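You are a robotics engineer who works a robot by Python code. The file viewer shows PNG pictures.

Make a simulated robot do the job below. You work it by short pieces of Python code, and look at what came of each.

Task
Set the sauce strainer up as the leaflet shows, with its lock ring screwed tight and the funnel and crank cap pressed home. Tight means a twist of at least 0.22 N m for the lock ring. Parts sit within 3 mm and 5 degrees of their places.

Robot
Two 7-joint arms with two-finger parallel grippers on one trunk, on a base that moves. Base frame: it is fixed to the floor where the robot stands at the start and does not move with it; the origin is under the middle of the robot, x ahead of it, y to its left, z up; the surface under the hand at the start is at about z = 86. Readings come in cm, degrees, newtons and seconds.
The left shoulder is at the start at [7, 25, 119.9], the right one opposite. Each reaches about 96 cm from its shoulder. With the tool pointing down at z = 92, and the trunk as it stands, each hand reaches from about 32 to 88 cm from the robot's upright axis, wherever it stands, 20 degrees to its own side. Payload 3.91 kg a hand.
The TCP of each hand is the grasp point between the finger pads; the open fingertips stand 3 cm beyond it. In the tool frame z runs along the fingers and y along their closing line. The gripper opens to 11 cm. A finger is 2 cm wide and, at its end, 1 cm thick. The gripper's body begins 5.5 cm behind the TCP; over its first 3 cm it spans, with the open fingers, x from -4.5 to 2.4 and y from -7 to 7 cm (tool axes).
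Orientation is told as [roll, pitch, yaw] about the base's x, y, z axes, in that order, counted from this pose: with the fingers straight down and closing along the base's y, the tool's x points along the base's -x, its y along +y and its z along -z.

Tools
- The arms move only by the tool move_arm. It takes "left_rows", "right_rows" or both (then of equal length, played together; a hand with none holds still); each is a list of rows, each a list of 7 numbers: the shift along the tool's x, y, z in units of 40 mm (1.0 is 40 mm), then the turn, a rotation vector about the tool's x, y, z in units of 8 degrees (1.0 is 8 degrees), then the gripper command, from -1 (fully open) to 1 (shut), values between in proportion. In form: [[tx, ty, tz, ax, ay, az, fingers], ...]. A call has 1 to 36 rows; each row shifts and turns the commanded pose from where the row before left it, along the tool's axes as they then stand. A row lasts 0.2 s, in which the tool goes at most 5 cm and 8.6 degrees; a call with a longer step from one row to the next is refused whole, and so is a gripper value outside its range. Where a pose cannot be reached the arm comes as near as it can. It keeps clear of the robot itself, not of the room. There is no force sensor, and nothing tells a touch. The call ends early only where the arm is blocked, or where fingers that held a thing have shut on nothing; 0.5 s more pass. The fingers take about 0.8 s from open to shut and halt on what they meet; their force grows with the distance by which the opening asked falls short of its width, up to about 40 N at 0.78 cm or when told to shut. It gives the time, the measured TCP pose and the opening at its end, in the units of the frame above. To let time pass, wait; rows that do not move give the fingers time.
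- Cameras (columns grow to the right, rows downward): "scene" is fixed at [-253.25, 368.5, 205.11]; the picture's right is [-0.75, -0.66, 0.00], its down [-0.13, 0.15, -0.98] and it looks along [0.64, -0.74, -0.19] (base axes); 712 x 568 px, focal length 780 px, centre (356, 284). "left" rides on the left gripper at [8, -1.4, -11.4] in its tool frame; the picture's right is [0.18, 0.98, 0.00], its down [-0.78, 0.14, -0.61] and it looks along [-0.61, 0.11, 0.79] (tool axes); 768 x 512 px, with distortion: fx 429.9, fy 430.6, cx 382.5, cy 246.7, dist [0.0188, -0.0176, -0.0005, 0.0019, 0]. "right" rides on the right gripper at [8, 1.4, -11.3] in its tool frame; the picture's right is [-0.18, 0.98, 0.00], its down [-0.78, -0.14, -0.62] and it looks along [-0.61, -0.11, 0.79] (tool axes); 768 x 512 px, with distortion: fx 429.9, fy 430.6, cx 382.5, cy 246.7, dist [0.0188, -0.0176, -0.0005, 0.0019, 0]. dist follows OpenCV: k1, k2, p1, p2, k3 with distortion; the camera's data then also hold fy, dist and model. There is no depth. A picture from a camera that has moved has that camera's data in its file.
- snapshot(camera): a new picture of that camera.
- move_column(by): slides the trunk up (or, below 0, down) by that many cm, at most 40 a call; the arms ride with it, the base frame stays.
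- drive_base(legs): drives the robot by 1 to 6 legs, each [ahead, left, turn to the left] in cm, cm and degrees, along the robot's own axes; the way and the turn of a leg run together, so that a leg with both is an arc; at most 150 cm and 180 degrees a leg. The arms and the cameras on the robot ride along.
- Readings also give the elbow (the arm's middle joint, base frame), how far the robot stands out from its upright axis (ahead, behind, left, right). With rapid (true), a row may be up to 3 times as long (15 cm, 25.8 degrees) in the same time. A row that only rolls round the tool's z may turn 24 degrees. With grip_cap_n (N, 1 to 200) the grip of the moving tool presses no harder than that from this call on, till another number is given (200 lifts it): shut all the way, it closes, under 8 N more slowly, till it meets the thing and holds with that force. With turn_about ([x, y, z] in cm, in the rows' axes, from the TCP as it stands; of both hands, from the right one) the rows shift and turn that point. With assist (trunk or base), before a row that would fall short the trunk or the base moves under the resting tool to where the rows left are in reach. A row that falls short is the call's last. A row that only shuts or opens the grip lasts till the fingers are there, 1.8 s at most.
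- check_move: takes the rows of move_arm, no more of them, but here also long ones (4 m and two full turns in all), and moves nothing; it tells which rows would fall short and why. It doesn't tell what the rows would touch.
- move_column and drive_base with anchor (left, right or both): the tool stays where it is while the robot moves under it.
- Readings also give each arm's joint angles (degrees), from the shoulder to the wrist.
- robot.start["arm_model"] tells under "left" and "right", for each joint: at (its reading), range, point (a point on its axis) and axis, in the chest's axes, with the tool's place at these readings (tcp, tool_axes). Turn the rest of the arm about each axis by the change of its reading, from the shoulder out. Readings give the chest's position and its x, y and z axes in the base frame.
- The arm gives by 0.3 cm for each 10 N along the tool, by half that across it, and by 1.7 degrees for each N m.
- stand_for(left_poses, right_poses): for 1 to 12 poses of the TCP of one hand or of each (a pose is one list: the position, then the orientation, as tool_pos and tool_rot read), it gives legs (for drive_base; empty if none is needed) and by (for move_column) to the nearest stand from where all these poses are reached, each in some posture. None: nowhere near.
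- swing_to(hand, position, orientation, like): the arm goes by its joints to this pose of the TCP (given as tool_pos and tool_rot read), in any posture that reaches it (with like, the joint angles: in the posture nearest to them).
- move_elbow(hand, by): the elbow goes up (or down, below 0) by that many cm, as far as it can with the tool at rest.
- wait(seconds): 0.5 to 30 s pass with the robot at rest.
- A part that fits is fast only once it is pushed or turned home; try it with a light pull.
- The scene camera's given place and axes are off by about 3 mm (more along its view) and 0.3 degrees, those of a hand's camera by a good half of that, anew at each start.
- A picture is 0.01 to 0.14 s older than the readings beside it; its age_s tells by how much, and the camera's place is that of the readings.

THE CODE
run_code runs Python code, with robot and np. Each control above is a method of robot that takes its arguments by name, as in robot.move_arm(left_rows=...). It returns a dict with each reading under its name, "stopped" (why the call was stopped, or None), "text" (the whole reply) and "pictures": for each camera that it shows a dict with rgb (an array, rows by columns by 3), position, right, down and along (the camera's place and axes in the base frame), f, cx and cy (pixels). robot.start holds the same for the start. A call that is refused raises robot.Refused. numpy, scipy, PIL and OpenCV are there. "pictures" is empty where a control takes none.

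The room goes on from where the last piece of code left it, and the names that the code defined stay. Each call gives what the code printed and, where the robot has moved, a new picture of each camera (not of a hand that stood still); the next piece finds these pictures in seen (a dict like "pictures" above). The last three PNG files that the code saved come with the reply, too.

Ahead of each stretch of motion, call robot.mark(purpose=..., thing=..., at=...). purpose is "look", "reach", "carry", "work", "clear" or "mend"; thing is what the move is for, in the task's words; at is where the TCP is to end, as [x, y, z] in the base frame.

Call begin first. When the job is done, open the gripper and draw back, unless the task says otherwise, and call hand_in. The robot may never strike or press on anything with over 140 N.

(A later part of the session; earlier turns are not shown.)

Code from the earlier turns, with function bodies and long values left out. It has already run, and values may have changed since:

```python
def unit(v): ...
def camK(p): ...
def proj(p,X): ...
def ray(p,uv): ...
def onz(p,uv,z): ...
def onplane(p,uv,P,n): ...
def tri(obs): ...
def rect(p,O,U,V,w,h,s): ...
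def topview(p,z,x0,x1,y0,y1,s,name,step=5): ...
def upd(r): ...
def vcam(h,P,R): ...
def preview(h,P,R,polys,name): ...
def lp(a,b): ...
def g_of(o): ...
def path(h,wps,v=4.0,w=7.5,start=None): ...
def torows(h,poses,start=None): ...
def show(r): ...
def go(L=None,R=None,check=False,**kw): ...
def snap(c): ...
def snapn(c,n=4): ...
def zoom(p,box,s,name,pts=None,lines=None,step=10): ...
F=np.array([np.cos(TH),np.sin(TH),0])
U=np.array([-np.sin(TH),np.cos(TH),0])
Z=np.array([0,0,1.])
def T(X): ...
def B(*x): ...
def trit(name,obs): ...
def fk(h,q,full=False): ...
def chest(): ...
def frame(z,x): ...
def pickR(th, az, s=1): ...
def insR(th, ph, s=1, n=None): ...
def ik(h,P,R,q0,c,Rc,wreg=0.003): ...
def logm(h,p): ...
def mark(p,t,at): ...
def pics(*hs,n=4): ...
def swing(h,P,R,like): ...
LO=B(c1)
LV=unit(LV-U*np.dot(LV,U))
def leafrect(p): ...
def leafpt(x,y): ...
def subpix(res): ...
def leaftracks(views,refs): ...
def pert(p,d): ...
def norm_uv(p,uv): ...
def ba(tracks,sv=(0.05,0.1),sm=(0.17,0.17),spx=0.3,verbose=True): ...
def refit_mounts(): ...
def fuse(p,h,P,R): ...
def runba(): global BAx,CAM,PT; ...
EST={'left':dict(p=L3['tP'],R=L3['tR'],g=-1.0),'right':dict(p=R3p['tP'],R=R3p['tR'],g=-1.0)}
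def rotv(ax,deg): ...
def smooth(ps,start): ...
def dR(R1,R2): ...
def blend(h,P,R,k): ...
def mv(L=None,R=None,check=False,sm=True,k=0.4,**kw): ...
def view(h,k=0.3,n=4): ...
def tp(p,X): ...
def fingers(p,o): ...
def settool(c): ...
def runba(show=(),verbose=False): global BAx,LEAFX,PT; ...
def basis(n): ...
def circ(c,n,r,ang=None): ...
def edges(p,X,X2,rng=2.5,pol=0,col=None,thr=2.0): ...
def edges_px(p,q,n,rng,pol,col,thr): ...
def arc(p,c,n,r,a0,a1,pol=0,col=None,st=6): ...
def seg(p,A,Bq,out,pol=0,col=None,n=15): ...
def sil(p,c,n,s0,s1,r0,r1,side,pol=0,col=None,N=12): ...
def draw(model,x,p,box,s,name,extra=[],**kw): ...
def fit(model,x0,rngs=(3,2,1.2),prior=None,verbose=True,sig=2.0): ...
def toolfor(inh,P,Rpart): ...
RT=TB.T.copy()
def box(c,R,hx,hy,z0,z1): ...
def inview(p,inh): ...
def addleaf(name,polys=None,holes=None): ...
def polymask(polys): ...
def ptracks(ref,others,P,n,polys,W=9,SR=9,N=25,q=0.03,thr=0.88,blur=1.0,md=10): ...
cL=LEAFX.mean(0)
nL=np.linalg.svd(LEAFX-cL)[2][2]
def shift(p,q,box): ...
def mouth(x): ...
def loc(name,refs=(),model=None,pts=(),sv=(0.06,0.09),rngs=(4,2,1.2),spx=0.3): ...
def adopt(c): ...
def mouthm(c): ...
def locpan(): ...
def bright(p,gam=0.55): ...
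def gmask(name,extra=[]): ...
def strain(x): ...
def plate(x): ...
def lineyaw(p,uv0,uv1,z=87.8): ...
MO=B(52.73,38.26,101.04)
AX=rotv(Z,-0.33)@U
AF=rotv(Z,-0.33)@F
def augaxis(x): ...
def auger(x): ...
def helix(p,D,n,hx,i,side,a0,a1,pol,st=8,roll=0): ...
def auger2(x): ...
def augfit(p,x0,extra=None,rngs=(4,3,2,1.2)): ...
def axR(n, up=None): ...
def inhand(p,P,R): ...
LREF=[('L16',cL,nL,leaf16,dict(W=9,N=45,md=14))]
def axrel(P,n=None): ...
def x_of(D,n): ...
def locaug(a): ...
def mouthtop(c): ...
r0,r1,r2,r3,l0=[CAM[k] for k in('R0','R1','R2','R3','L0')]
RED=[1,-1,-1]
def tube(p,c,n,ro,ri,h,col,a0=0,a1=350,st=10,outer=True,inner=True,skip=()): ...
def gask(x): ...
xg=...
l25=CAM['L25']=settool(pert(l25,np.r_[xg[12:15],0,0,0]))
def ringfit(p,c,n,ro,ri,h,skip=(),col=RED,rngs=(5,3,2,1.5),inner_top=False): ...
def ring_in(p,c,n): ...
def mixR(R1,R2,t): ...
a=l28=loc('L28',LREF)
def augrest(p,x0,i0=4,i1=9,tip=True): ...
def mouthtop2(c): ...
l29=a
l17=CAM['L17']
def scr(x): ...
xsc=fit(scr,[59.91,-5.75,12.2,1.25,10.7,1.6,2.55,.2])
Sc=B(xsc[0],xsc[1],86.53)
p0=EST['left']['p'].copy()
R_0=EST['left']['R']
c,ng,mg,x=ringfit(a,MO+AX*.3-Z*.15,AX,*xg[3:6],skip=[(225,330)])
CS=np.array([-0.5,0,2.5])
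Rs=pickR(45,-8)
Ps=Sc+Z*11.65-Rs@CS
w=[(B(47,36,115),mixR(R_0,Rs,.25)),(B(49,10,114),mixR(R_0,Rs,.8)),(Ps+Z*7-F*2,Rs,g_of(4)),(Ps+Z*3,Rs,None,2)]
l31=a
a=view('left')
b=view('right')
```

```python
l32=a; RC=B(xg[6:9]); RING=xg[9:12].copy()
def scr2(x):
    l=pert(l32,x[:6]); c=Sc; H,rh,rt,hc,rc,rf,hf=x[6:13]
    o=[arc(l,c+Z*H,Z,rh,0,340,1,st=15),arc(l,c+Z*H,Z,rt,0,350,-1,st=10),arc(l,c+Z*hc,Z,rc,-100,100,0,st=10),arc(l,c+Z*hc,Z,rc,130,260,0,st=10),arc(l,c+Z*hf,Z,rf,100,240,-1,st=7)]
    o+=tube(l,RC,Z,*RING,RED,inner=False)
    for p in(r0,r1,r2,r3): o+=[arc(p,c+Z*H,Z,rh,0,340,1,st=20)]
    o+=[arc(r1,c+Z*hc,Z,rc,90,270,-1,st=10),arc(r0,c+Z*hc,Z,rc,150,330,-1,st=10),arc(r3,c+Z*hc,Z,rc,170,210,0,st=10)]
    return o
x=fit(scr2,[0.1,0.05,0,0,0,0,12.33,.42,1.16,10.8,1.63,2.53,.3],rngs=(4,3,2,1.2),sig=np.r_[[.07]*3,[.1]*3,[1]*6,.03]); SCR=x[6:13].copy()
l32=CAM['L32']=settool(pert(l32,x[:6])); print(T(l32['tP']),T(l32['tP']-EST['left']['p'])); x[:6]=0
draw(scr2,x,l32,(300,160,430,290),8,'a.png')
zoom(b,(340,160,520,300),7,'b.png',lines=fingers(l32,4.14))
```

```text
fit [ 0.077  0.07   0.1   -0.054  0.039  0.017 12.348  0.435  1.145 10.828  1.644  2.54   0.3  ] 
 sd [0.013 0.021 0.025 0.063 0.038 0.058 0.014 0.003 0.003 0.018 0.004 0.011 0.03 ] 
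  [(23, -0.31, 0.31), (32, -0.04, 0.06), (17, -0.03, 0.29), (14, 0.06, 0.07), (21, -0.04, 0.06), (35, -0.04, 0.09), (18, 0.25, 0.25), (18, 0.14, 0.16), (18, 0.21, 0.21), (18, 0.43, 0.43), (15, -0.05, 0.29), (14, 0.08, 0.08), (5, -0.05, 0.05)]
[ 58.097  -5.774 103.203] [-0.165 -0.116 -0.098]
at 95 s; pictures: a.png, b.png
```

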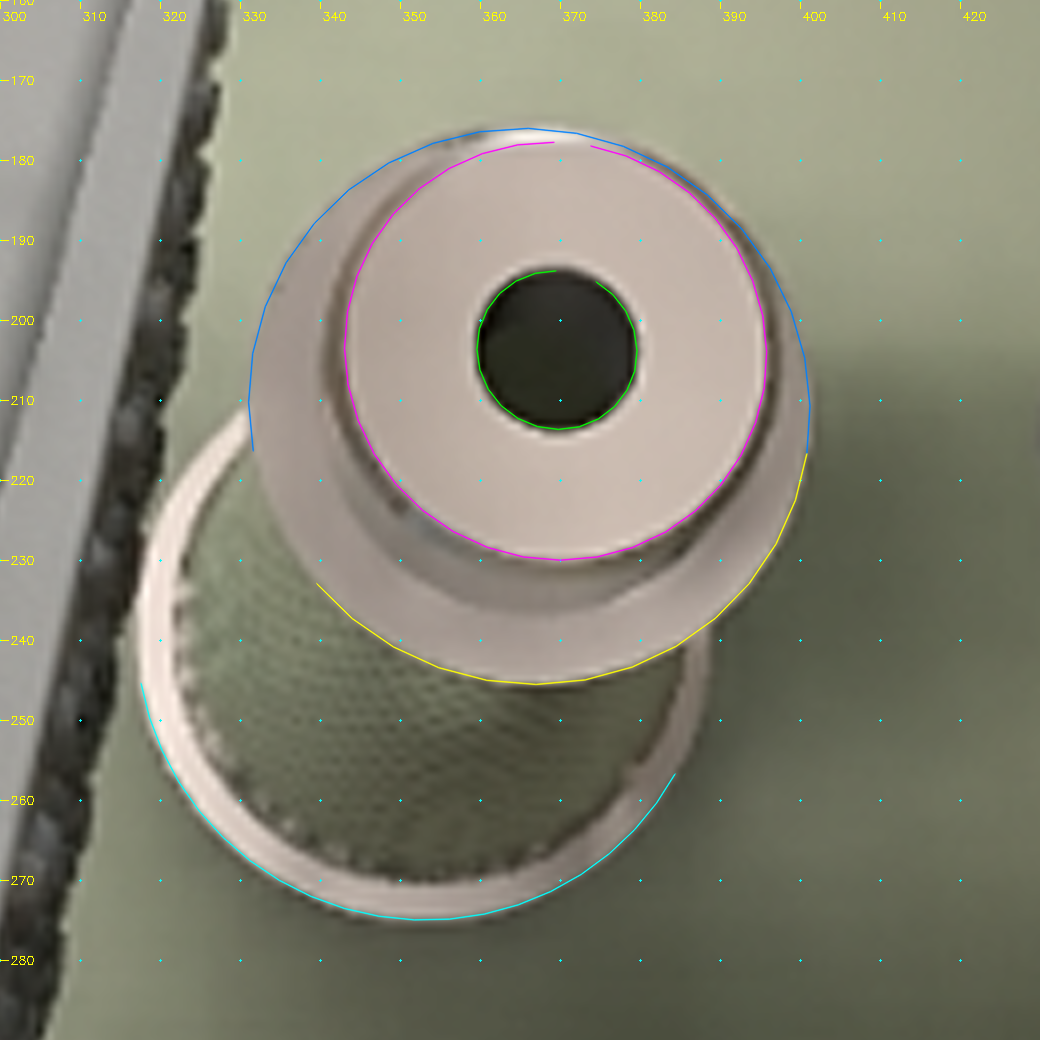

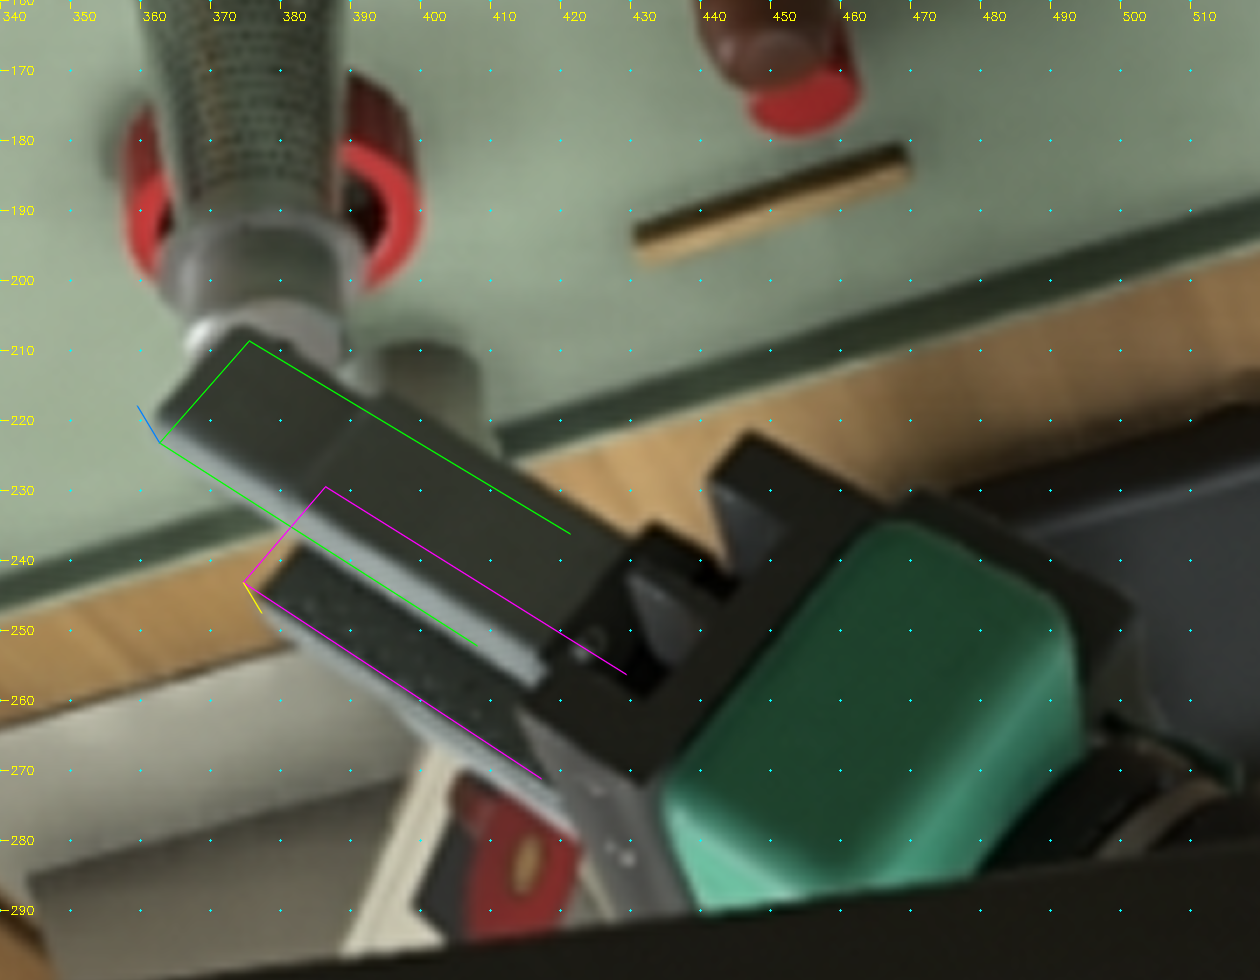

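```python
adopt(l32)
mv(L=[(Ps+Z*1.6,Rs,None,1.0),(Ps,Rs,g_of(3.6),0.8)],k=0)
mv(L=[(None,None,g_of(2.9)),(None,None,g_of(2.4)),(None,None,1.0)],k=0,sm=False); a=view('left',k=0)
def scrfit(p,tipc,n,rngs=(5,3,2,1.2),fl=None):
    H,rh,rt,hc,rc,rf,hf=SCR; e1,e2=basis(n); v=p['position']-tipc; mid=np.degrees(np.arctan2(v@e2,v@e1))
    def pose(x): return tipc+x[:3],unit(n+e1*np.radians(x[3])+e2*np.radians(x[4]))
    def m(x):
        c,nn=pose(x); return [arc(p,c,nn,rh+.013,0,340,1,st=15),arc(p,c,nn,rt,mid-80,mid+80,0,st=10),arc(p,c-nn*(H-hc),nn,rc,mid-120,mid+120,0,st=10),arc(p,c-nn*(H-hf),nn,rf,mid-70,mid+70,0 if fl is None else fl,st=7)]
    x=fit(m,np.zeros(5),rngs=rngs,sig=np.array([.15,.15,.15,3,3])); return pose(x)+(m,x)
c,n,m,x=scrfit(a,Sc+Z*SCR[0]+(a['tP']-EST['left']['p']),Z,fl=-1); print(T(c),T(n),a['tR'].T@(c-a['tP']),a['tR'].T@n); draw(m,x,a,(300,140,440,290),8,'a.png')
```

```text
t 96.4 stopped: None chest z 131.78
  left at [ 58.625  -5.223 100.31 ] err [0.135 0.401 0.009] [ 0.07  -0.01   0.171] open 3.54 q [  89.  -14. -116.   87.   43.  -74.  -70.] elb [ 49.  30. 130.]
t 97.8 stopped: None chest z 131.78
  left at [ 58.604  -5.187 100.31 ] err [0.113 0.436 0.009] [ 0.042 -0.208  0.271] open 2.34 q [  89.  -14. -116.   87.   42.  -74.  -69.] elb [ 49.  30. 130.]
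view L34 tcp [ 58.582  -5.244 100.324]
fit [-0.04   0.055 -0.007  0.054 -0.108] 
 sd [0.006 0.006 0.035 0.05  0.105] 
  [(23, -0.06, 0.09), (17, -0.07, 0.08), (19, 0.11, 0.22), (9, -0.04, 0.06)]
[59.928 -5.401 98.894] [ 0.001 -0.002  1.   ] [-0.06  -0.025  1.969] [ 0.71   0.    -0.704]
at 98 s; pictures: scene, left, a.png
```

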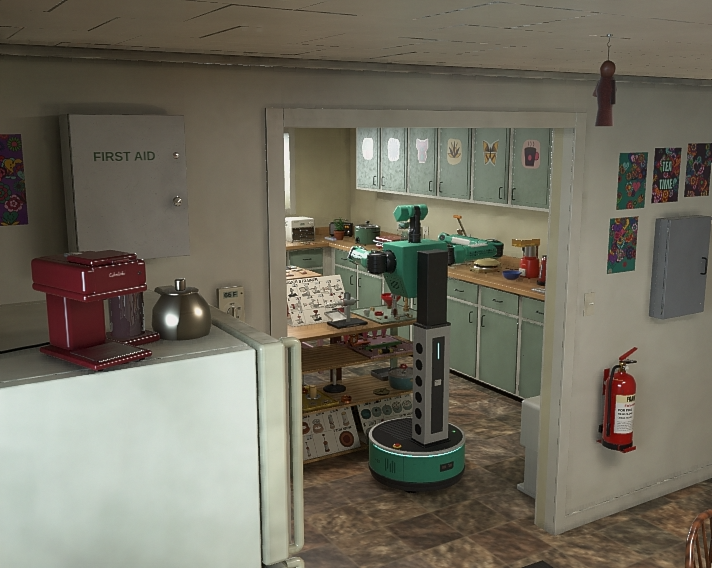

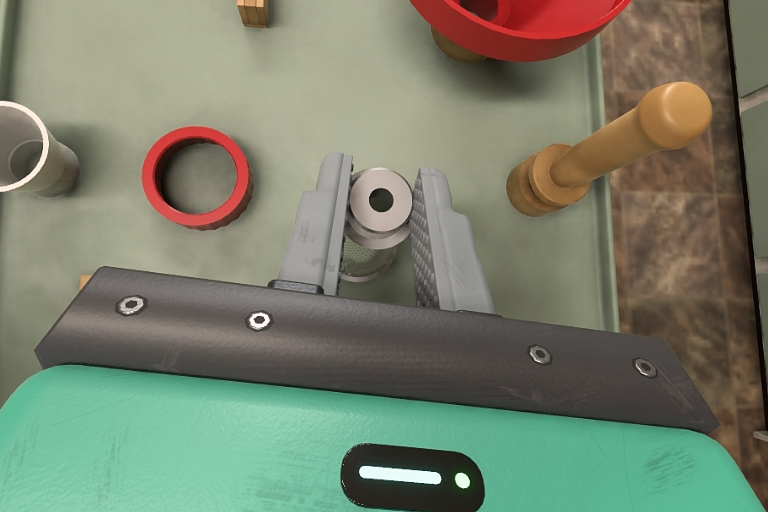

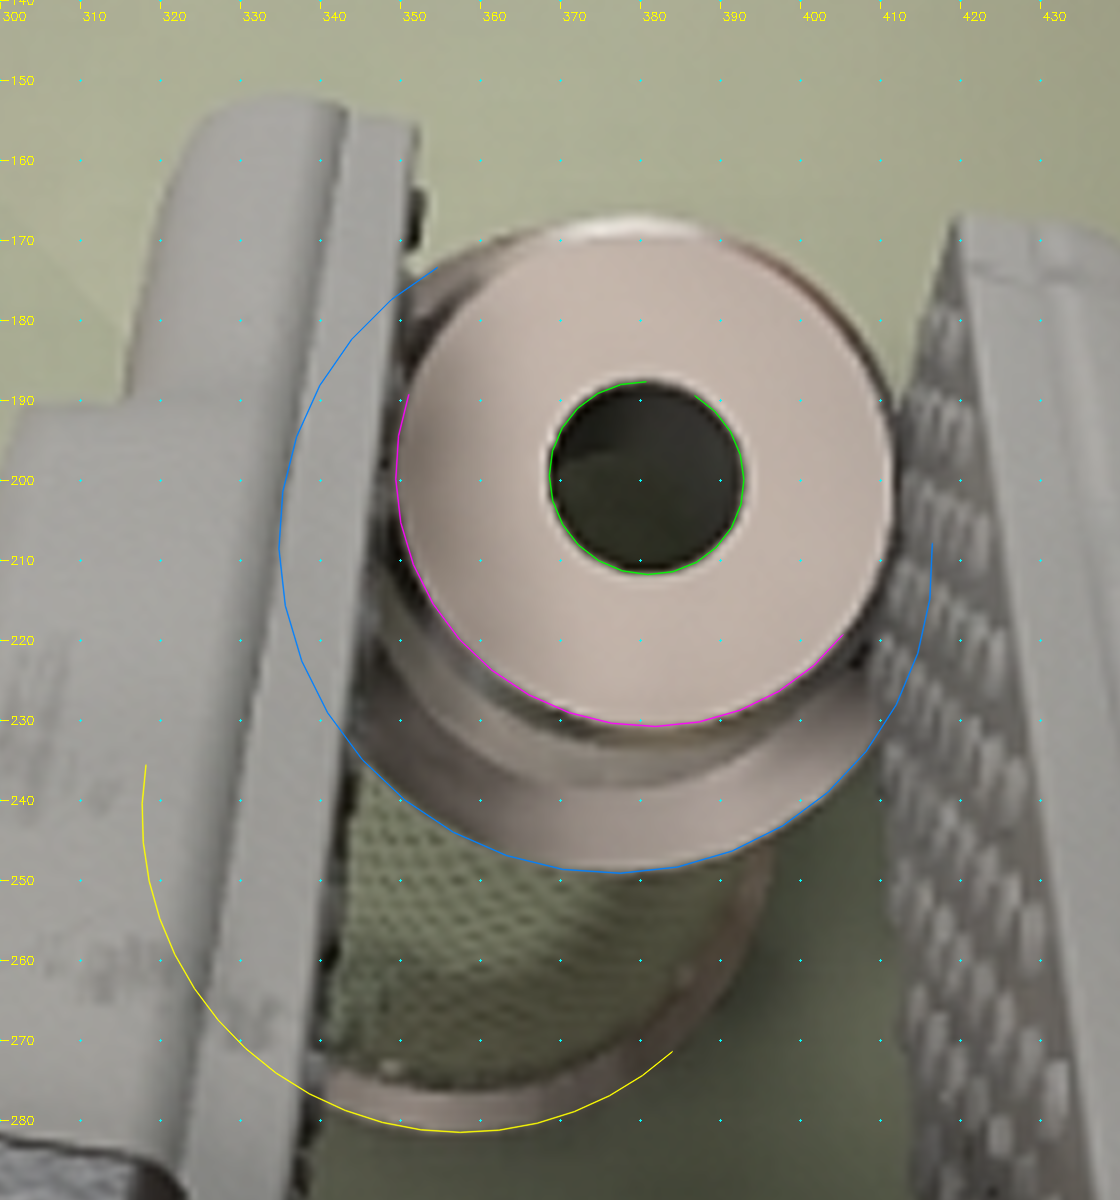

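```python
def dcyl(X,c,ax,r,h0,h1):
    d=X-c; h=d@ax; rad=np.linalg.norm(d-np.outer(h,ax),axis=1)-r; hh=np.maximum(h0-h,h-h1); return np.where((rad<0)&(hh<0),np.maximum(rad,hh),np.hypot(np.maximum(rad,0),np.maximum(hh,0)))
def dbox(X,c,R,half):
    q=np.abs((X-c)@R)-half; return np.linalg.norm(np.maximum(q,0),axis=1)+np.minimum(q.max(1),0)
Rpn=rotv(F,-2.4)@rotv(U,-12.3)@RT
OBS={'column':lambda X:dcyl(X,B(52.7,34.8,86),Z,2.15,0,20.6),'barrel':lambda X:dcyl(X,MO,AX,2.55,-7.4,.3),'shaft':lambda X:dcyl(X,MO,AX,1.25,-11.8,0),
 'auger':lambda X:np.minimum(dcyl(X,MO,AX,2.0,0,5),dcyl(X,MO,AX,1.5,5,12.2)),'pan':lambda X:dbox(X,B(51.5,43.9,93.6),Rpn,np.array([5.5,5,.9])),
 'plate':lambda X:dbox(X,B(52.7,34.8,87),RT,np.array([7,11,1.1])),'table':lambda X:dbox(X,B(62.5,28,80),RT,np.array([22.3,53,6.5])),
 'leaflet':lambda X:dbox(X,LO+U*21+LV*15,np.array([U,LV,np.cross(U,LV)]).T,np.array([21,15.2,.2])),
 'ring':lambda X:dcyl(X,B(63.58,4.02,86.5),Z,3,0,1.9),'spout':lambda X:dcyl(X,B(64.3,13,86.5),Z,2.4,0,4.3),'cap':lambda X:dcyl(X,B(52.3,6,86.5),Z,1.15,0,2.1),
 'handle':lambda X:dcyl(X,B(52.3,-.4,86.5),Z,1.15,0,5.8),'stomper':lambda X:dcyl(X,B(63.6,-18,86.5),Z,2.1,0,13.2),'hopper':lambda X:dcyl(X,B(75.5,-13.8,86.5),Z,6.4,0,13)}
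def handpts(h,o):
    P=[[x,s*(o/2+y),z] for s in(1,-1) for x in(-1,0,1) for z in np.arange(-5.5,3.1,.5) for y in(0,1 if z>.5 else 1.6)]
    P+=[[x,y,z] for x in(-4.5,-1,2.4) for y in np.arange(-7,7.1,1) for z in(-5.5,-7,-8.5,-10.5,-12.5)]
    sg=-1 if h=='left' else 1
    P+=[[9+x,sg*1.4+y,-12.5+z] for x in(-2.5,2.5) for y in(-3,0,3) for z in(-2.5,2.5)]
    P+=[[5.5*np.cos(t),5.5*np.sin(t),z] for t in np.arange(0,6.28,.5) for z in(-14,-17,-20,-24)]
    return np.array(P,float)
def cylpts(inh,prof): return np.vstack([circ(inh[0]+inh[1][:,1]*s,inh[1][:,1],r,np.arange(0,360,30)) for s,r in prof])
def clear(h,w,part=None,skip=(),o=None,lim=4,first=0):
    ps=smooth(path(h,w,start=EST[h]),EST[h]); res={}
    for i,(p,R,g) in enumerate(ps):
        if i<first: continue
        for nm,P in(('hand',handpts(h,o if o is not None else (1-g)*5.5)),('part',part)):
            if P is None: continue
            X=p+P@R.T
            for k,f in OBS.items():
                if k in skip: continue
                d=f(X); j=d.argmin()
                if d[j]<res.get((nm,k),(99,))[0]: res[(nm,k)]=(round(float(d[j]),1),i,P[j].round(1).tolist())
    print(len(ps),'rows; near:',{k:v for k,v in res.items() if v[0]<lim})
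s_in=ring_in(a,c,n); S0=a; blend('left',a['tP'],a['tR'],.7); p0=EST['left']['p'].copy()
NA=unit(AX-Z*np.tan(np.radians(0.6))); RA=axR(NA); A0=MO-Z*0.1
Pq,Rq=toolfor(s_in,A0+NA*(12.35+13.3),RA); print(T(Pq))
w=[(p0+Z*3,None,None,1.5),(B(53,3,111),mixR(Rs,Rq,.15)),(B(45,22,118),mixR(Rs,Rq,.55)),(B(44,48,114),mixR(Rs,Rq,.95)),(B(47,64,108),Rq),(Pq+Z*2+U*.5-F*1.5,Rq),(Pq,Rq,None,1.5)]
clear('left',w,cylpts(s_in,[(0,1.3),(-4,1.7),(-8,2),(-12.35,2.55)]),o=2.4)
mv(L=w+[(Pq-NA*13,Rq)],check=True)
```

```text
[ 52.91   65.351 102.013]
31 rows; near: {('part', 'auger'): (1.3, 27, [-7.3, 1.2, 12.2]), ('part', 'table'): (0.4, 0, [-7.3, 1.2, 12.2]), ('part', 'handle'): (1.2, 4, [-10.4, -1.3, 9.1])}
35 rows: every row is in reach
at 98 s; pictures: scene
```

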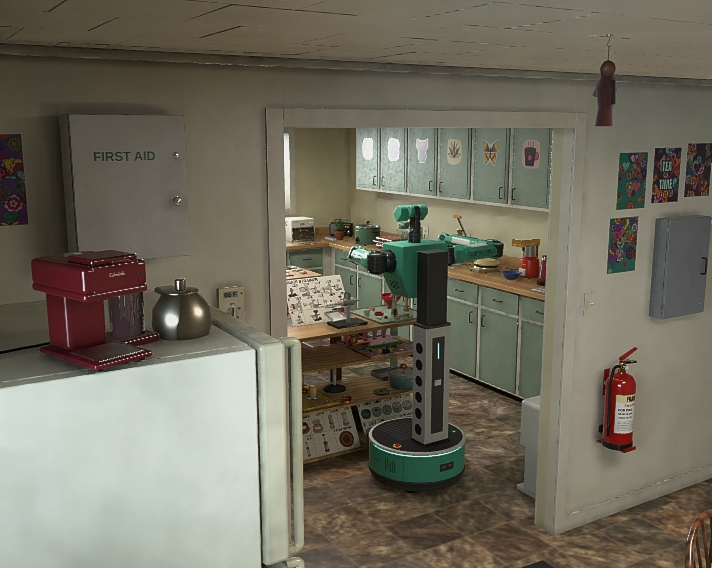

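```python
w=[(p0+Z*7,None,None,2.4),(B(54,2,113),mixR(Rs,Rq,.15)),(B(45,22,118),mixR(Rs,Rq,.55)),(B(44,48,114),mixR(Rs,Rq,.95)),(B(47,65,108),Rq),(Pq+Z*2+U*1-F*1.5,Rq),(Pq,Rq,None,1.5)]
clear('left',w,cylpts(s_in,[(0,1.3),(-4,1.7),(-8,2),(-12.35,2.55)]),o=2.4)
mark('carry','screen',Pq-NA*13)
mv(L=w,k=.6); a=view('left'); gmask(a['name']); a=loc(a['name'],LREF)
c,R=inview(a,s_in); c,n,m,x=scrfit(a,c,R[:,1]); print('tip',axrel(c,n),'flange',axrel(c-n*12.35)); draw(m,x,a,(300,140,440,305),7,'a.png',extra=[circ(MO,AX,2.54)])
```

```text
31 rows; near: {('part', 'auger'): (1.4, 30, [-10.6, -0.0, 8.9]), ('part', 'table'): (0.6, 0, [-7.3, 1.2, 12.2])}
t 105.2 stopped: None chest z 131.68
  left at [ 53.08   65.309 101.77 ] err [ 0.17  -0.042 -0.243] [ 0.038 -0.    -0.084] open 2.35 q [  67.   80.  -87.   86.  135.  -72. -102.] elb [ 18.  80. 129.]
view L35 tcp [ 52.947  65.297 101.836]
L16 37 tracks {'L35': 37}
L23 13 tracks {'L35': 13}
L20 30 tracks {'L35': 30}
loc L35 [-0.011  0.003 -0.04   0.028  0.096  0.106] rms 0.08051503472662146 
 tcp [ 52.956  65.339 101.836] vs aim [ 0.003  0.025 -0.042] [ 0.079 -0.136  0.071]
fit [ 0.005  0.034  0.003  0.455 -0.104] 
 sd [0.009 0.037 0.008 0.087 0.068] 
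  [(19, -0.06, 0.09), (16, -0.04, 0.08), (16, 0.18, 0.43), (10, -0.09, 0.29)]
tip [a 0.045  s 25.674  z -0.546] yaw 0.42 pitch -0.57 flange [a -0.046  s 13.325  z -0.423]
at 105 s; pictures: scene, left, a.png
```

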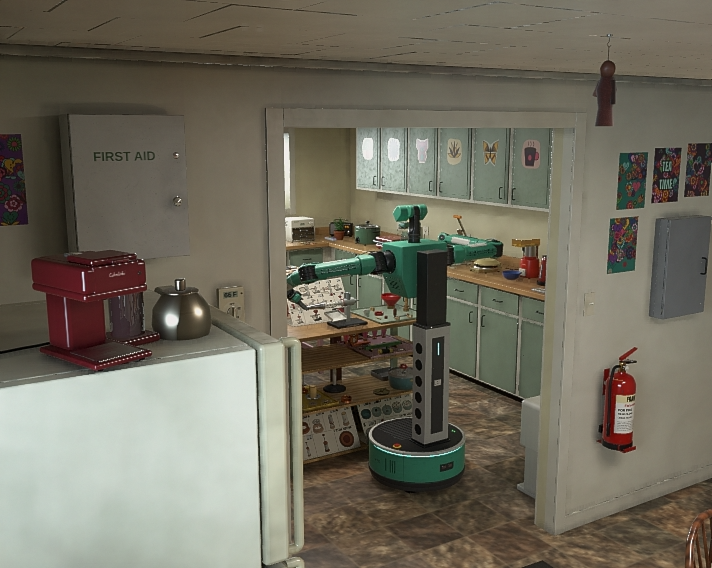

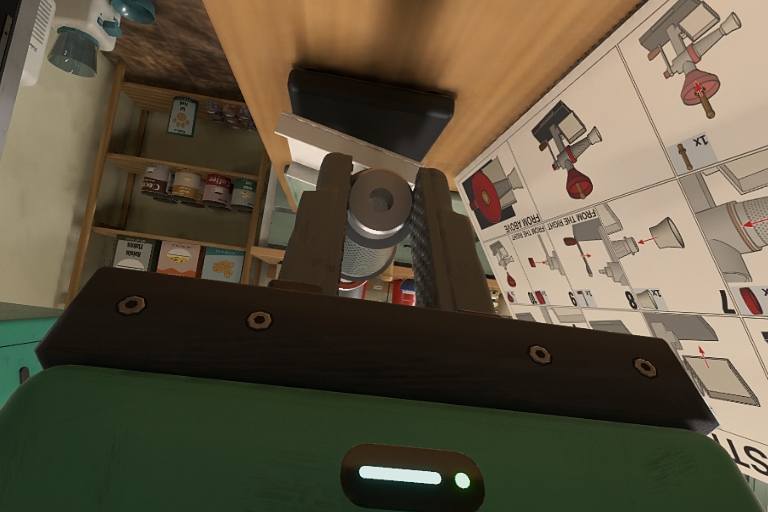

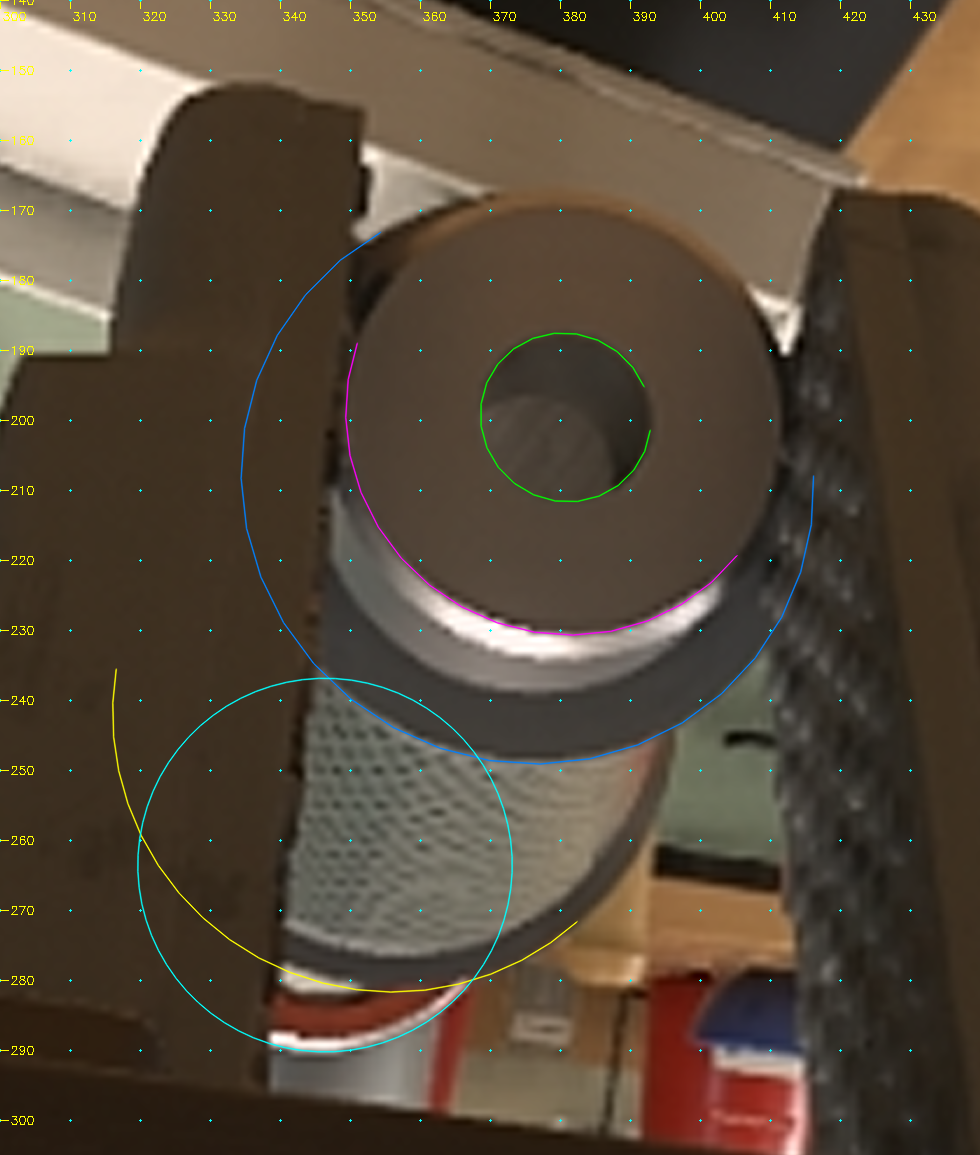

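```python
l35=a; s_in=ring_in(a,c,n)
def nose(x):
    c=MO+AF*x[0]+AX*x[1]+Z*x[2]; return [arc(l29,c,NA,x[3],10,170,1,st=12),arc(l28,c,NA,x[3],10,170,1,st=20),arc(l29,c-NA*.05,NA,x[4],-150,10,0,st=12)]
xn=fit(nose,[0.04,12.1,-.28,.35,.4],rngs=(6,4,2,1.5)); draw(nose,xn,l29,(410,25,500,125),8,'b.png')
NOSE=MO+AF*xn[0]+AX*xn[1]+Z*xn[2]; A0=MO-Z*0.11+AF*xn[0]/3; NA=unit(NOSE-A0); RA=axR(NA)
blend('left',a['tP'],a['tR'],.7)
Pq,Rq=toolfor(s_in,A0+NA*(12.35+1.9),RA)
mv(L=[(Pq+NA*7,Rq,None,2),(Pq,Rq,None,1.2)],k=0)
def locscr():
    a=view('left',k=0); gmask(a['name']); a=loc(a['name'],LREF)
    c,R=inview(a,s_in); print('pred tip',axrel(c,R[:,1])); c,n,m,x=scrfit(a,c,R[:,1]); print('tip',axrel(c,n),'flange',axrel(c-n*12.35)); draw(m,x,a,(300,140,440,305),7,'a.png',extra=[circ(MO,AX,2.54),circ(NOSE,NA,.4)]); return a,c,n
a,c,n=locscr()
```

```text
fit [ 0.078 12.106 -0.21   0.302  0.316] 
 sd [0.006 0.026 0.016 0.004 0.005] 
  [(14, -0.04, 0.12), (9, 0.32, 0.33), (13, 0.02, 0.4)]
t 107.7 stopped: None chest z 131.68
  left at [ 52.943  53.944 102.15 ] err [ 0.012  0.033 -0.007] [-0.196 -0.144 -0.152] open 2.35 q [ 65.  77. -85. 101. 129. -61. -87.] elb [ 20.  79. 127.]
view L36 tcp [ 52.889  53.865 102.207]
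L16 35 tracks {'L36': 35}
L23 24 tracks {'L36': 24}
L20 28 tracks {'L36': 28}
loc L36 [-0.024  0.042  0.069  0.036  0.061  0.028] rms 0.12121774651160144 
 tcp [ 52.893  53.793 102.232] vs aim [-0.039 -0.119  0.075] [-0.109 -0.181 -0.176]
pred tip [a 0.049  s 14.128  z -0.150] yaw 0.42 pitch -0.58
fit [-0.006 -0.021 -0.005 -0.211  0.201] 
 sd [0.009 0.036 0.008 0.102 0.059] 
  [(23, -0.05, 0.07), (17, -0.06, 0.17), (16, 0.21, 0.27), (12, -0.12, 0.24)]
tip [a 0.050  s 14.106  z -0.155] yaw 0.21 pitch -0.38 flange [a 0.004  s 1.756  z -0.074]
at 108 s; pictures: scene, left, b.png, a.png
```

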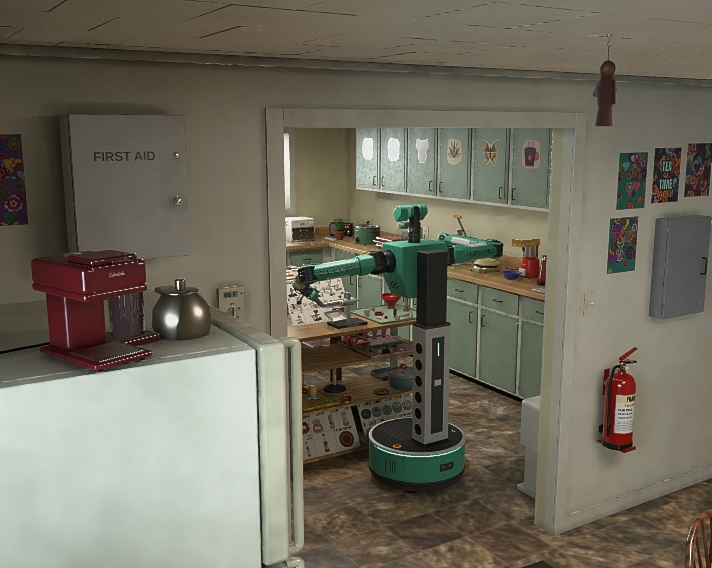

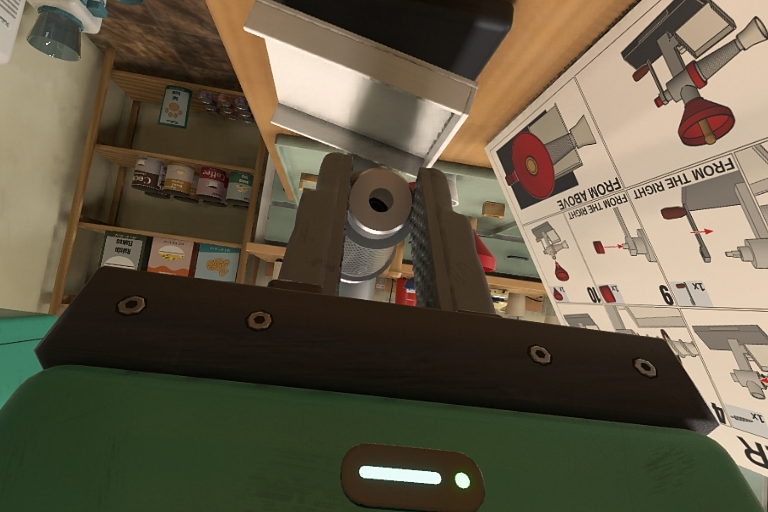

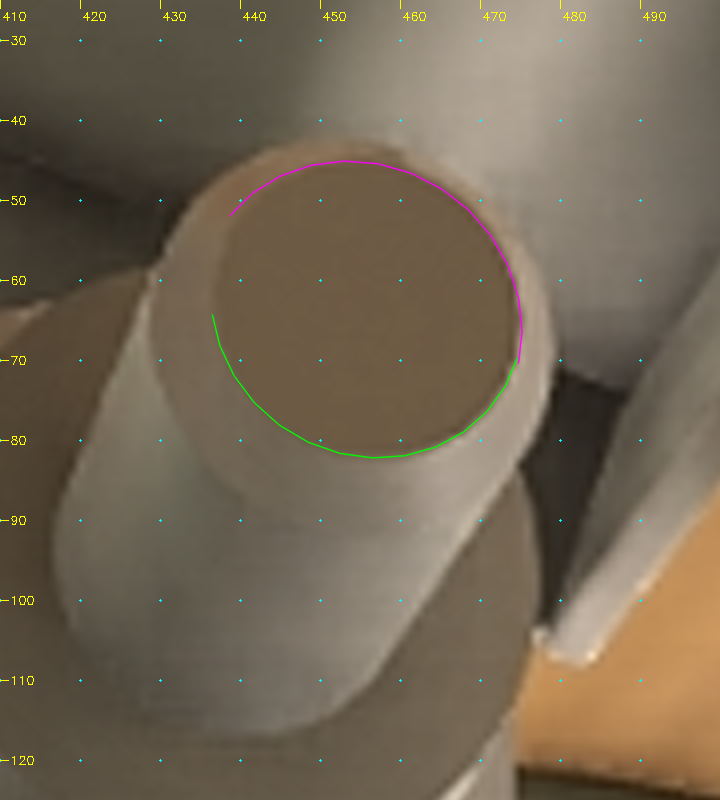

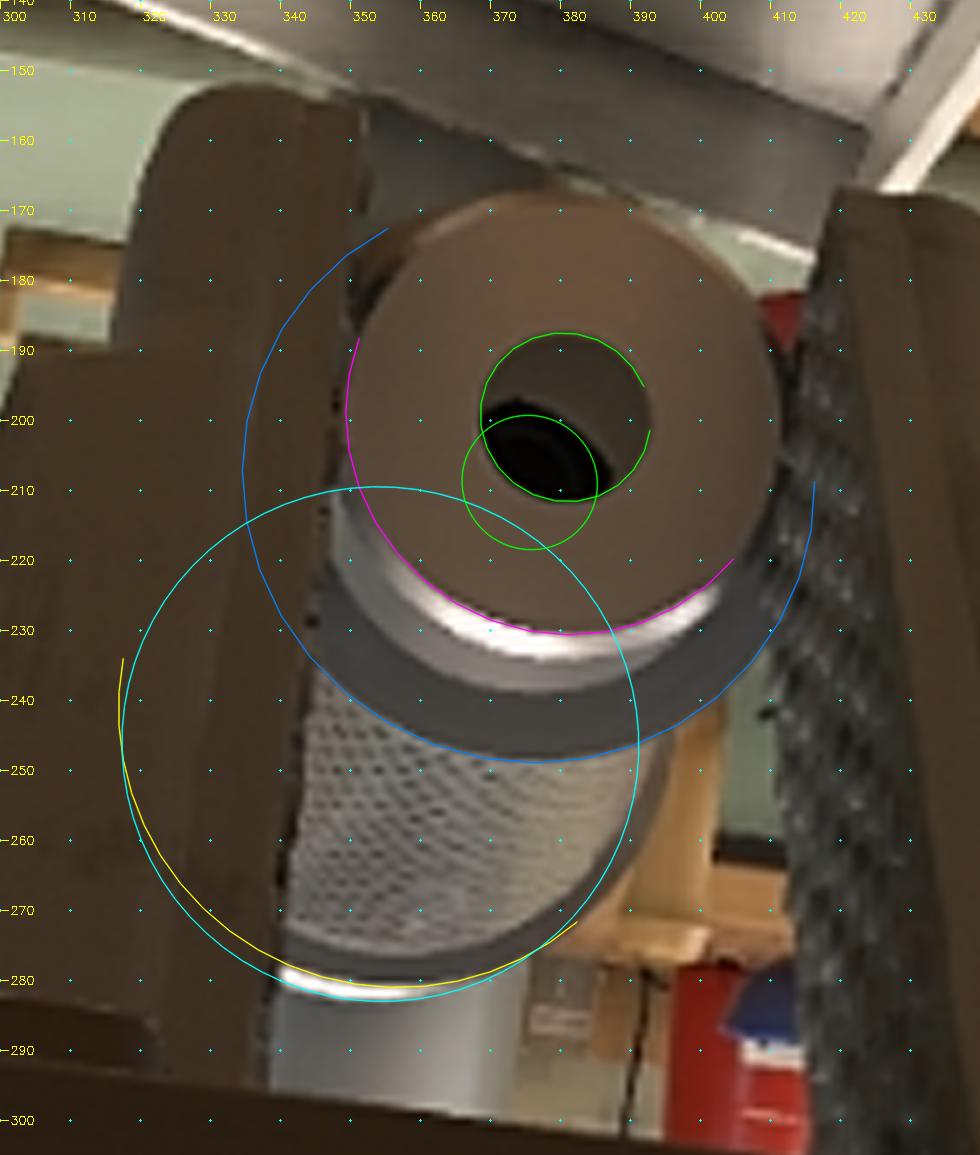

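```python
leaf28=[[(492,145),(640,3),(765,3),(765,470),(725,420),(675,332),(562,320)]]
LREF=[LREF[0],LREF[1],('L28',cL,nL,leaf28,dict(W=9,N=30,md=14))]
mv(L=[(EST['left']['p']-NA*1.65,None,None,0.45)],k=0); a,c,n=locscr()
```

```text
t 109.1 stopped: None chest z 131.68
  left at [ 52.965  52.464 102.27 ] err [0.05  0.202 0.099] [-0.295  0.278 -0.078] open 2.35 q [ 65.  76. -85. 102. 128. -60. -85.] elb [ 20.  79. 127.]
view L37 tcp [ 52.981  52.414 102.253]
L16 30 tracks {'L37': 30}
L23 24 tracks {'L37': 24}
L28 29 tracks {'L37': 29}
loc L37 [-0.071 -0.031  0.016 -0.02   0.066  0.031] rms 0.11498096521265776 
 tcp [ 52.925  52.394 102.232] vs aim [0.01  0.132 0.061] [-0.278  0.215  0.019]
pred tip [a 0.085  s 12.725  z -0.145] yaw 0.22 pitch -0.75
fit [-0.007 -0.035 -0.003 -0.152  0.639] 
 sd [0.008 0.035 0.007 0.1   0.057] 
  [(23, -0.05, 0.08), (16, -0.05, 0.06), (18, 0.13, 0.19), (11, -0.02, 0.19)]
tip [a 0.089  s 12.689  z -0.149] yaw 0.07 pitch -0.11 flange [a 0.073  s 0.339  z -0.124]
at 109 s; pictures: scene, left, a.png
```

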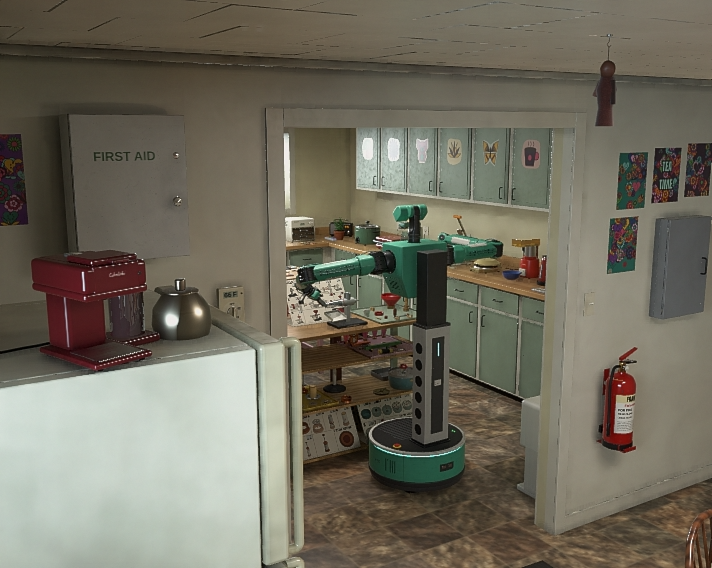

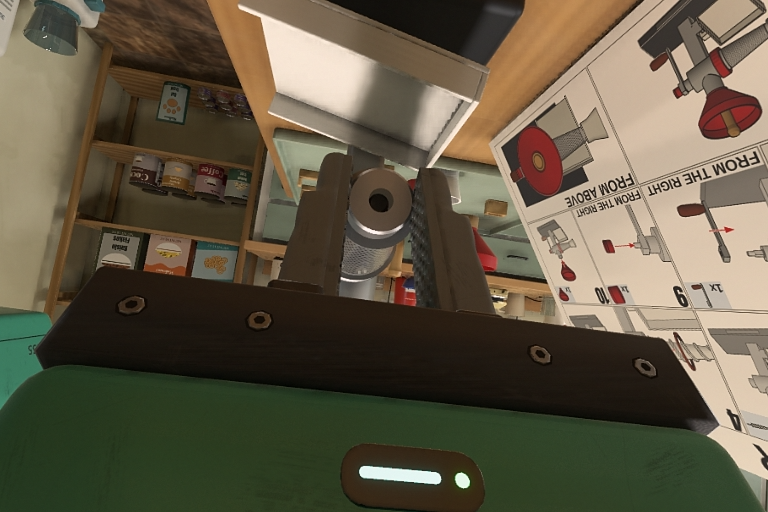

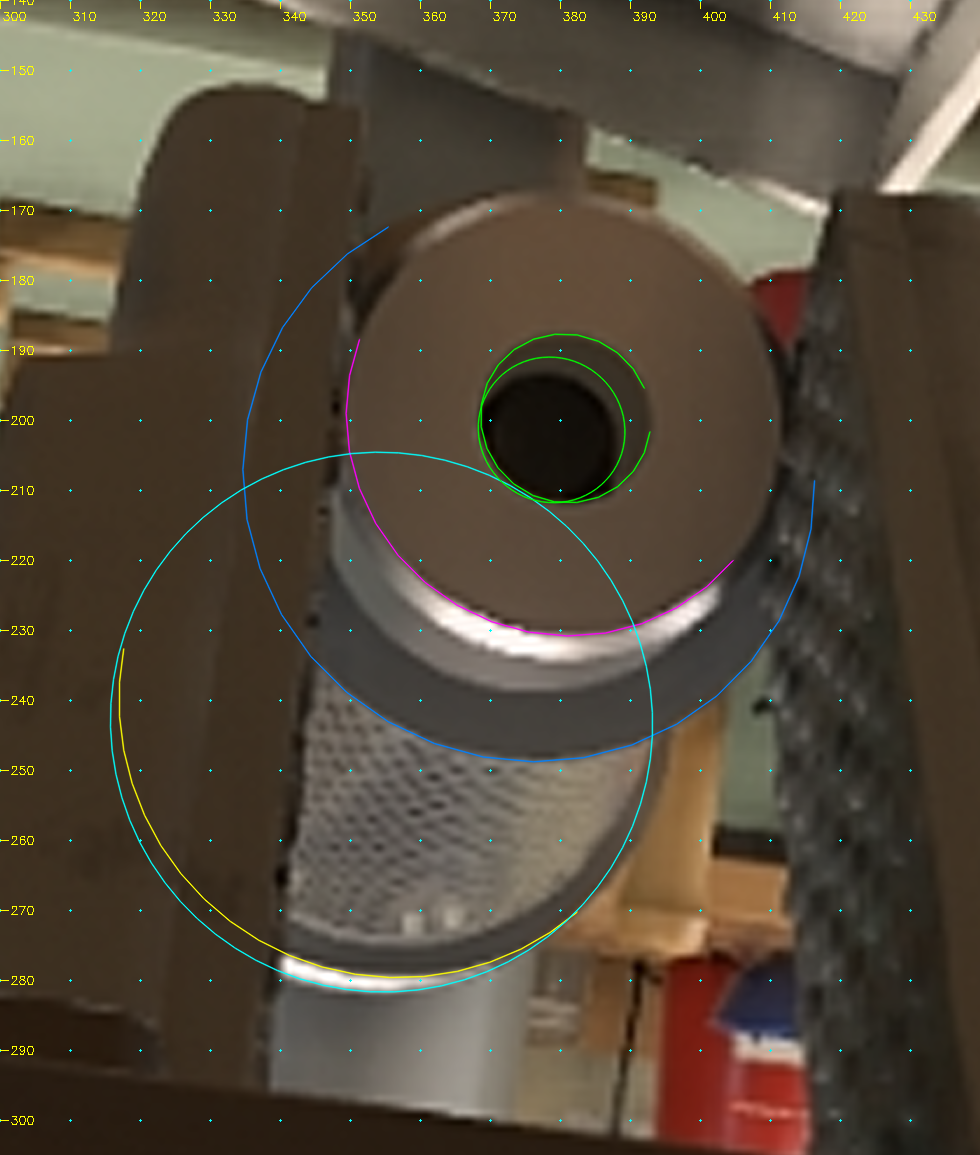

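```python
def posecl(h,P,R,o,skip=(),part=None,lim=3):
    X=P+(handpts(h,o) if part is None else part)@R.T; return {k:round(float(f(X).min()),1) for k,f in OBS.items() if k not in skip and f(X).min()<lim}
def spo(x):
    c=B(x[0],x[1],86.53); o=[]
    for p in(r0,r3,l32,CAM['L16']): o+=[arc(p,c+Z*x[2],Z,x[3],0,350,-1,st=10),arc(p,c+Z*x[2],Z,x[4],0,350,1,st=10)]
    return o
xsp=fit(spo,[64.35,12.95,90.75,2.35,2.1],rngs=(3,2,1.2)); draw(spo,xsp,l32,(0,105,110,210),9,'a.png')
OBS['spout']=lambda X:np.minimum(dcyl(X,B(xsp[0],xsp[1],86.5),Z,xsp[3],3.2,xsp[2]-86.5),dcyl(X,B(xsp[0],xsp[1],86.5),Z,1.9,0,3.2)) if xsp[2]>50 else np.minimum(dcyl(X,B(xsp[0],xsp[1],86.53),Z,xsp[3],3.2,xsp[2]),dcyl(X,B(xsp[0],xsp[1],86.5),Z,1.9,0,3.2))
```

```text
fit [64.35 12.95 90.75  2.35  2.1 ] 
 sd [2. 2. 2. 2. 2.] 
  [0, 0, 0, 0, 0, 0, 0, 0]
at 109 s; pictures: a.png
```

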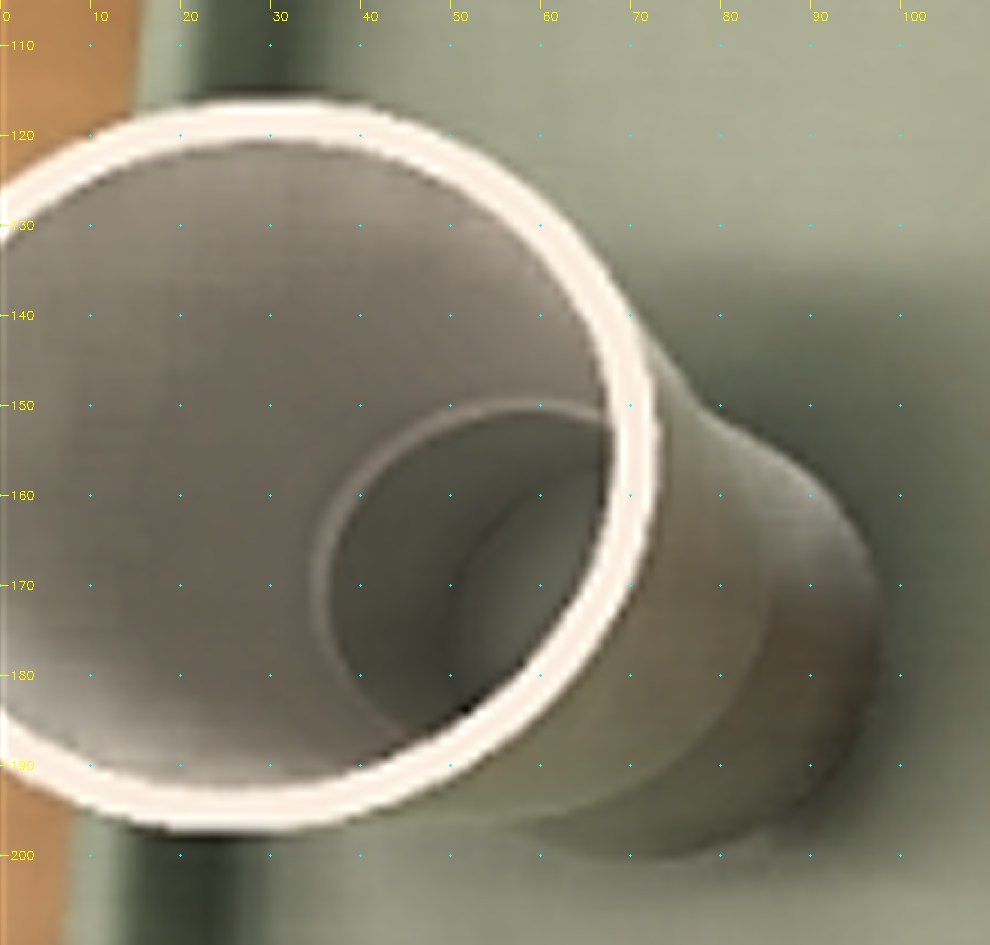

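```python
def spo(x):
    c=B(x[0],x[1],86.53); o=[]
    for p in(r0,r3,l32,CAM['L16'],l31): o+=[arc(p,c+Z*x[2],Z,x[3],0,350,-1,st=10),arc(p,c+Z*x[2],Z,x[4],0,350,1,st=10)]
    o+=[arc(l32,c,Z,x[5],-170,-20,0,st=10),arc(l25,c,Z,x[5],120,260,0,st=10),arc(l32,c+Z*x[6],Z,x[7],0,130,1,st=10)]
    return o
xsp=fit(spo,[64.35,12.95,4.3,2.35,2.1,1.6,1.7,1.3],rngs=(4,3,2,1.2)); draw(spo,xsp,l32,(0,105,110,210),9,'a.png')
SPc=B(xsp[0],xsp[1],86.53)
OBS['spout']=lambda X:np.minimum(dcyl(X,SPc,Z,xsp[3],3.2,xsp[2]),dcyl(X,SPc,Z,1.95,0,3.2))
OBS['auger']=lambda X:np.minimum(np.minimum(dcyl(X,MO,AX,2.25,0,4),dcyl(X,MO,AX,1.9,4,8)),dcyl(X,MO,AX,1.65,8,12.7))
CR=np.array([-0.47,0,2.47])
for az in(-50,-40,-35,-30,-25,-20):
    R=pickR(45,az); print(az,posecl('left',RC-Z*0.92-R@CR,R,6.7,skip=('ring',)))
for ph in(-75,-60,-45,0,45,60,75,90):
    R=insR(45,ph); print(ph,posecl('left',MO-R@CR,R,7.0,skip=('ring',)))
```

```text
fit [64.218 13.056  4.142  2.412  2.116  1.719  1.315  1.28 ] 
 sd [0.004 0.005 0.005 0.004 0.004 0.006 0.047 0.026] 
  [(36, -0.16, 0.2), (36, 0.07, 0.18), (35, -0.42, 0.42), (36, 0.45, 0.45), (24, 0.19, 0.19), (26, -0.32, 0.32), (36, -0.3, 0.31), (36, 0.2, 0.2), (36, -0.3, 0.31), (36, 0.2, 0.2), (14, 0.02, 0.13), (11, 0.04, 0.22), (14, -0.04, 0.06)]
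-50 {'table': 0.2, 'spout': -0.4, 'cap': 1.7}
-40 {'table': 0.2, 'spout': 0.4, 'cap': 1.7, 'handle': 2.5}
-35 {'table': 0.2, 'spout': 0.5, 'cap': 1.8, 'handle': 2.1}
-30 {'table': 0.2, 'spout': 0.8, 'cap': 2.0, 'handle': 1.5}
-25 {'table': 0.2, 'spout': 1.1, 'cap': 2.2, 'handle': 0.6}
-20 {'table': 0.2, 'spout': 1.3, 'cap': 2.3, 'handle': -0.0}
-75 {'column': 0.7, 'barrel': 0.9, 'shaft': 2.2, 'auger': 1.2, 'pan': 0.9, 'leaflet': 0.6}
-60 {'column': 1.1, 'barrel': 0.9, 'shaft': 2.2, 'auger': 1.2, 'pan': 1.2}
-45 {'column': 1.5, 'barrel': 0.9, 'shaft': 2.2, 'auger': 1.2, 'pan': 1.4}
0 {'column': 2.3, 'barrel': 0.9, 'shaft': 2.2, 'auger': 1.2}
45 {'column': 1.5, 'barrel': 0.9, 'shaft': 2.2, 'auger': 1.2, 'pan': 2.3}
60 {'column': 1.1, 'barrel': 0.9, 'shaft': 2.2, 'auger': 1.2, 'pan': 1.6}
75 {'column': 0.7, 'barrel': 0.9, 'shaft': 2.2, 'auger': 1.2, 'pan': 1.3}
90 {'column': 0.6, 'barrel': 1.0, 'shaft': 2.3, 'auger': 1.3, 'pan': 0.1}
at 109 s; pictures: a.png
```

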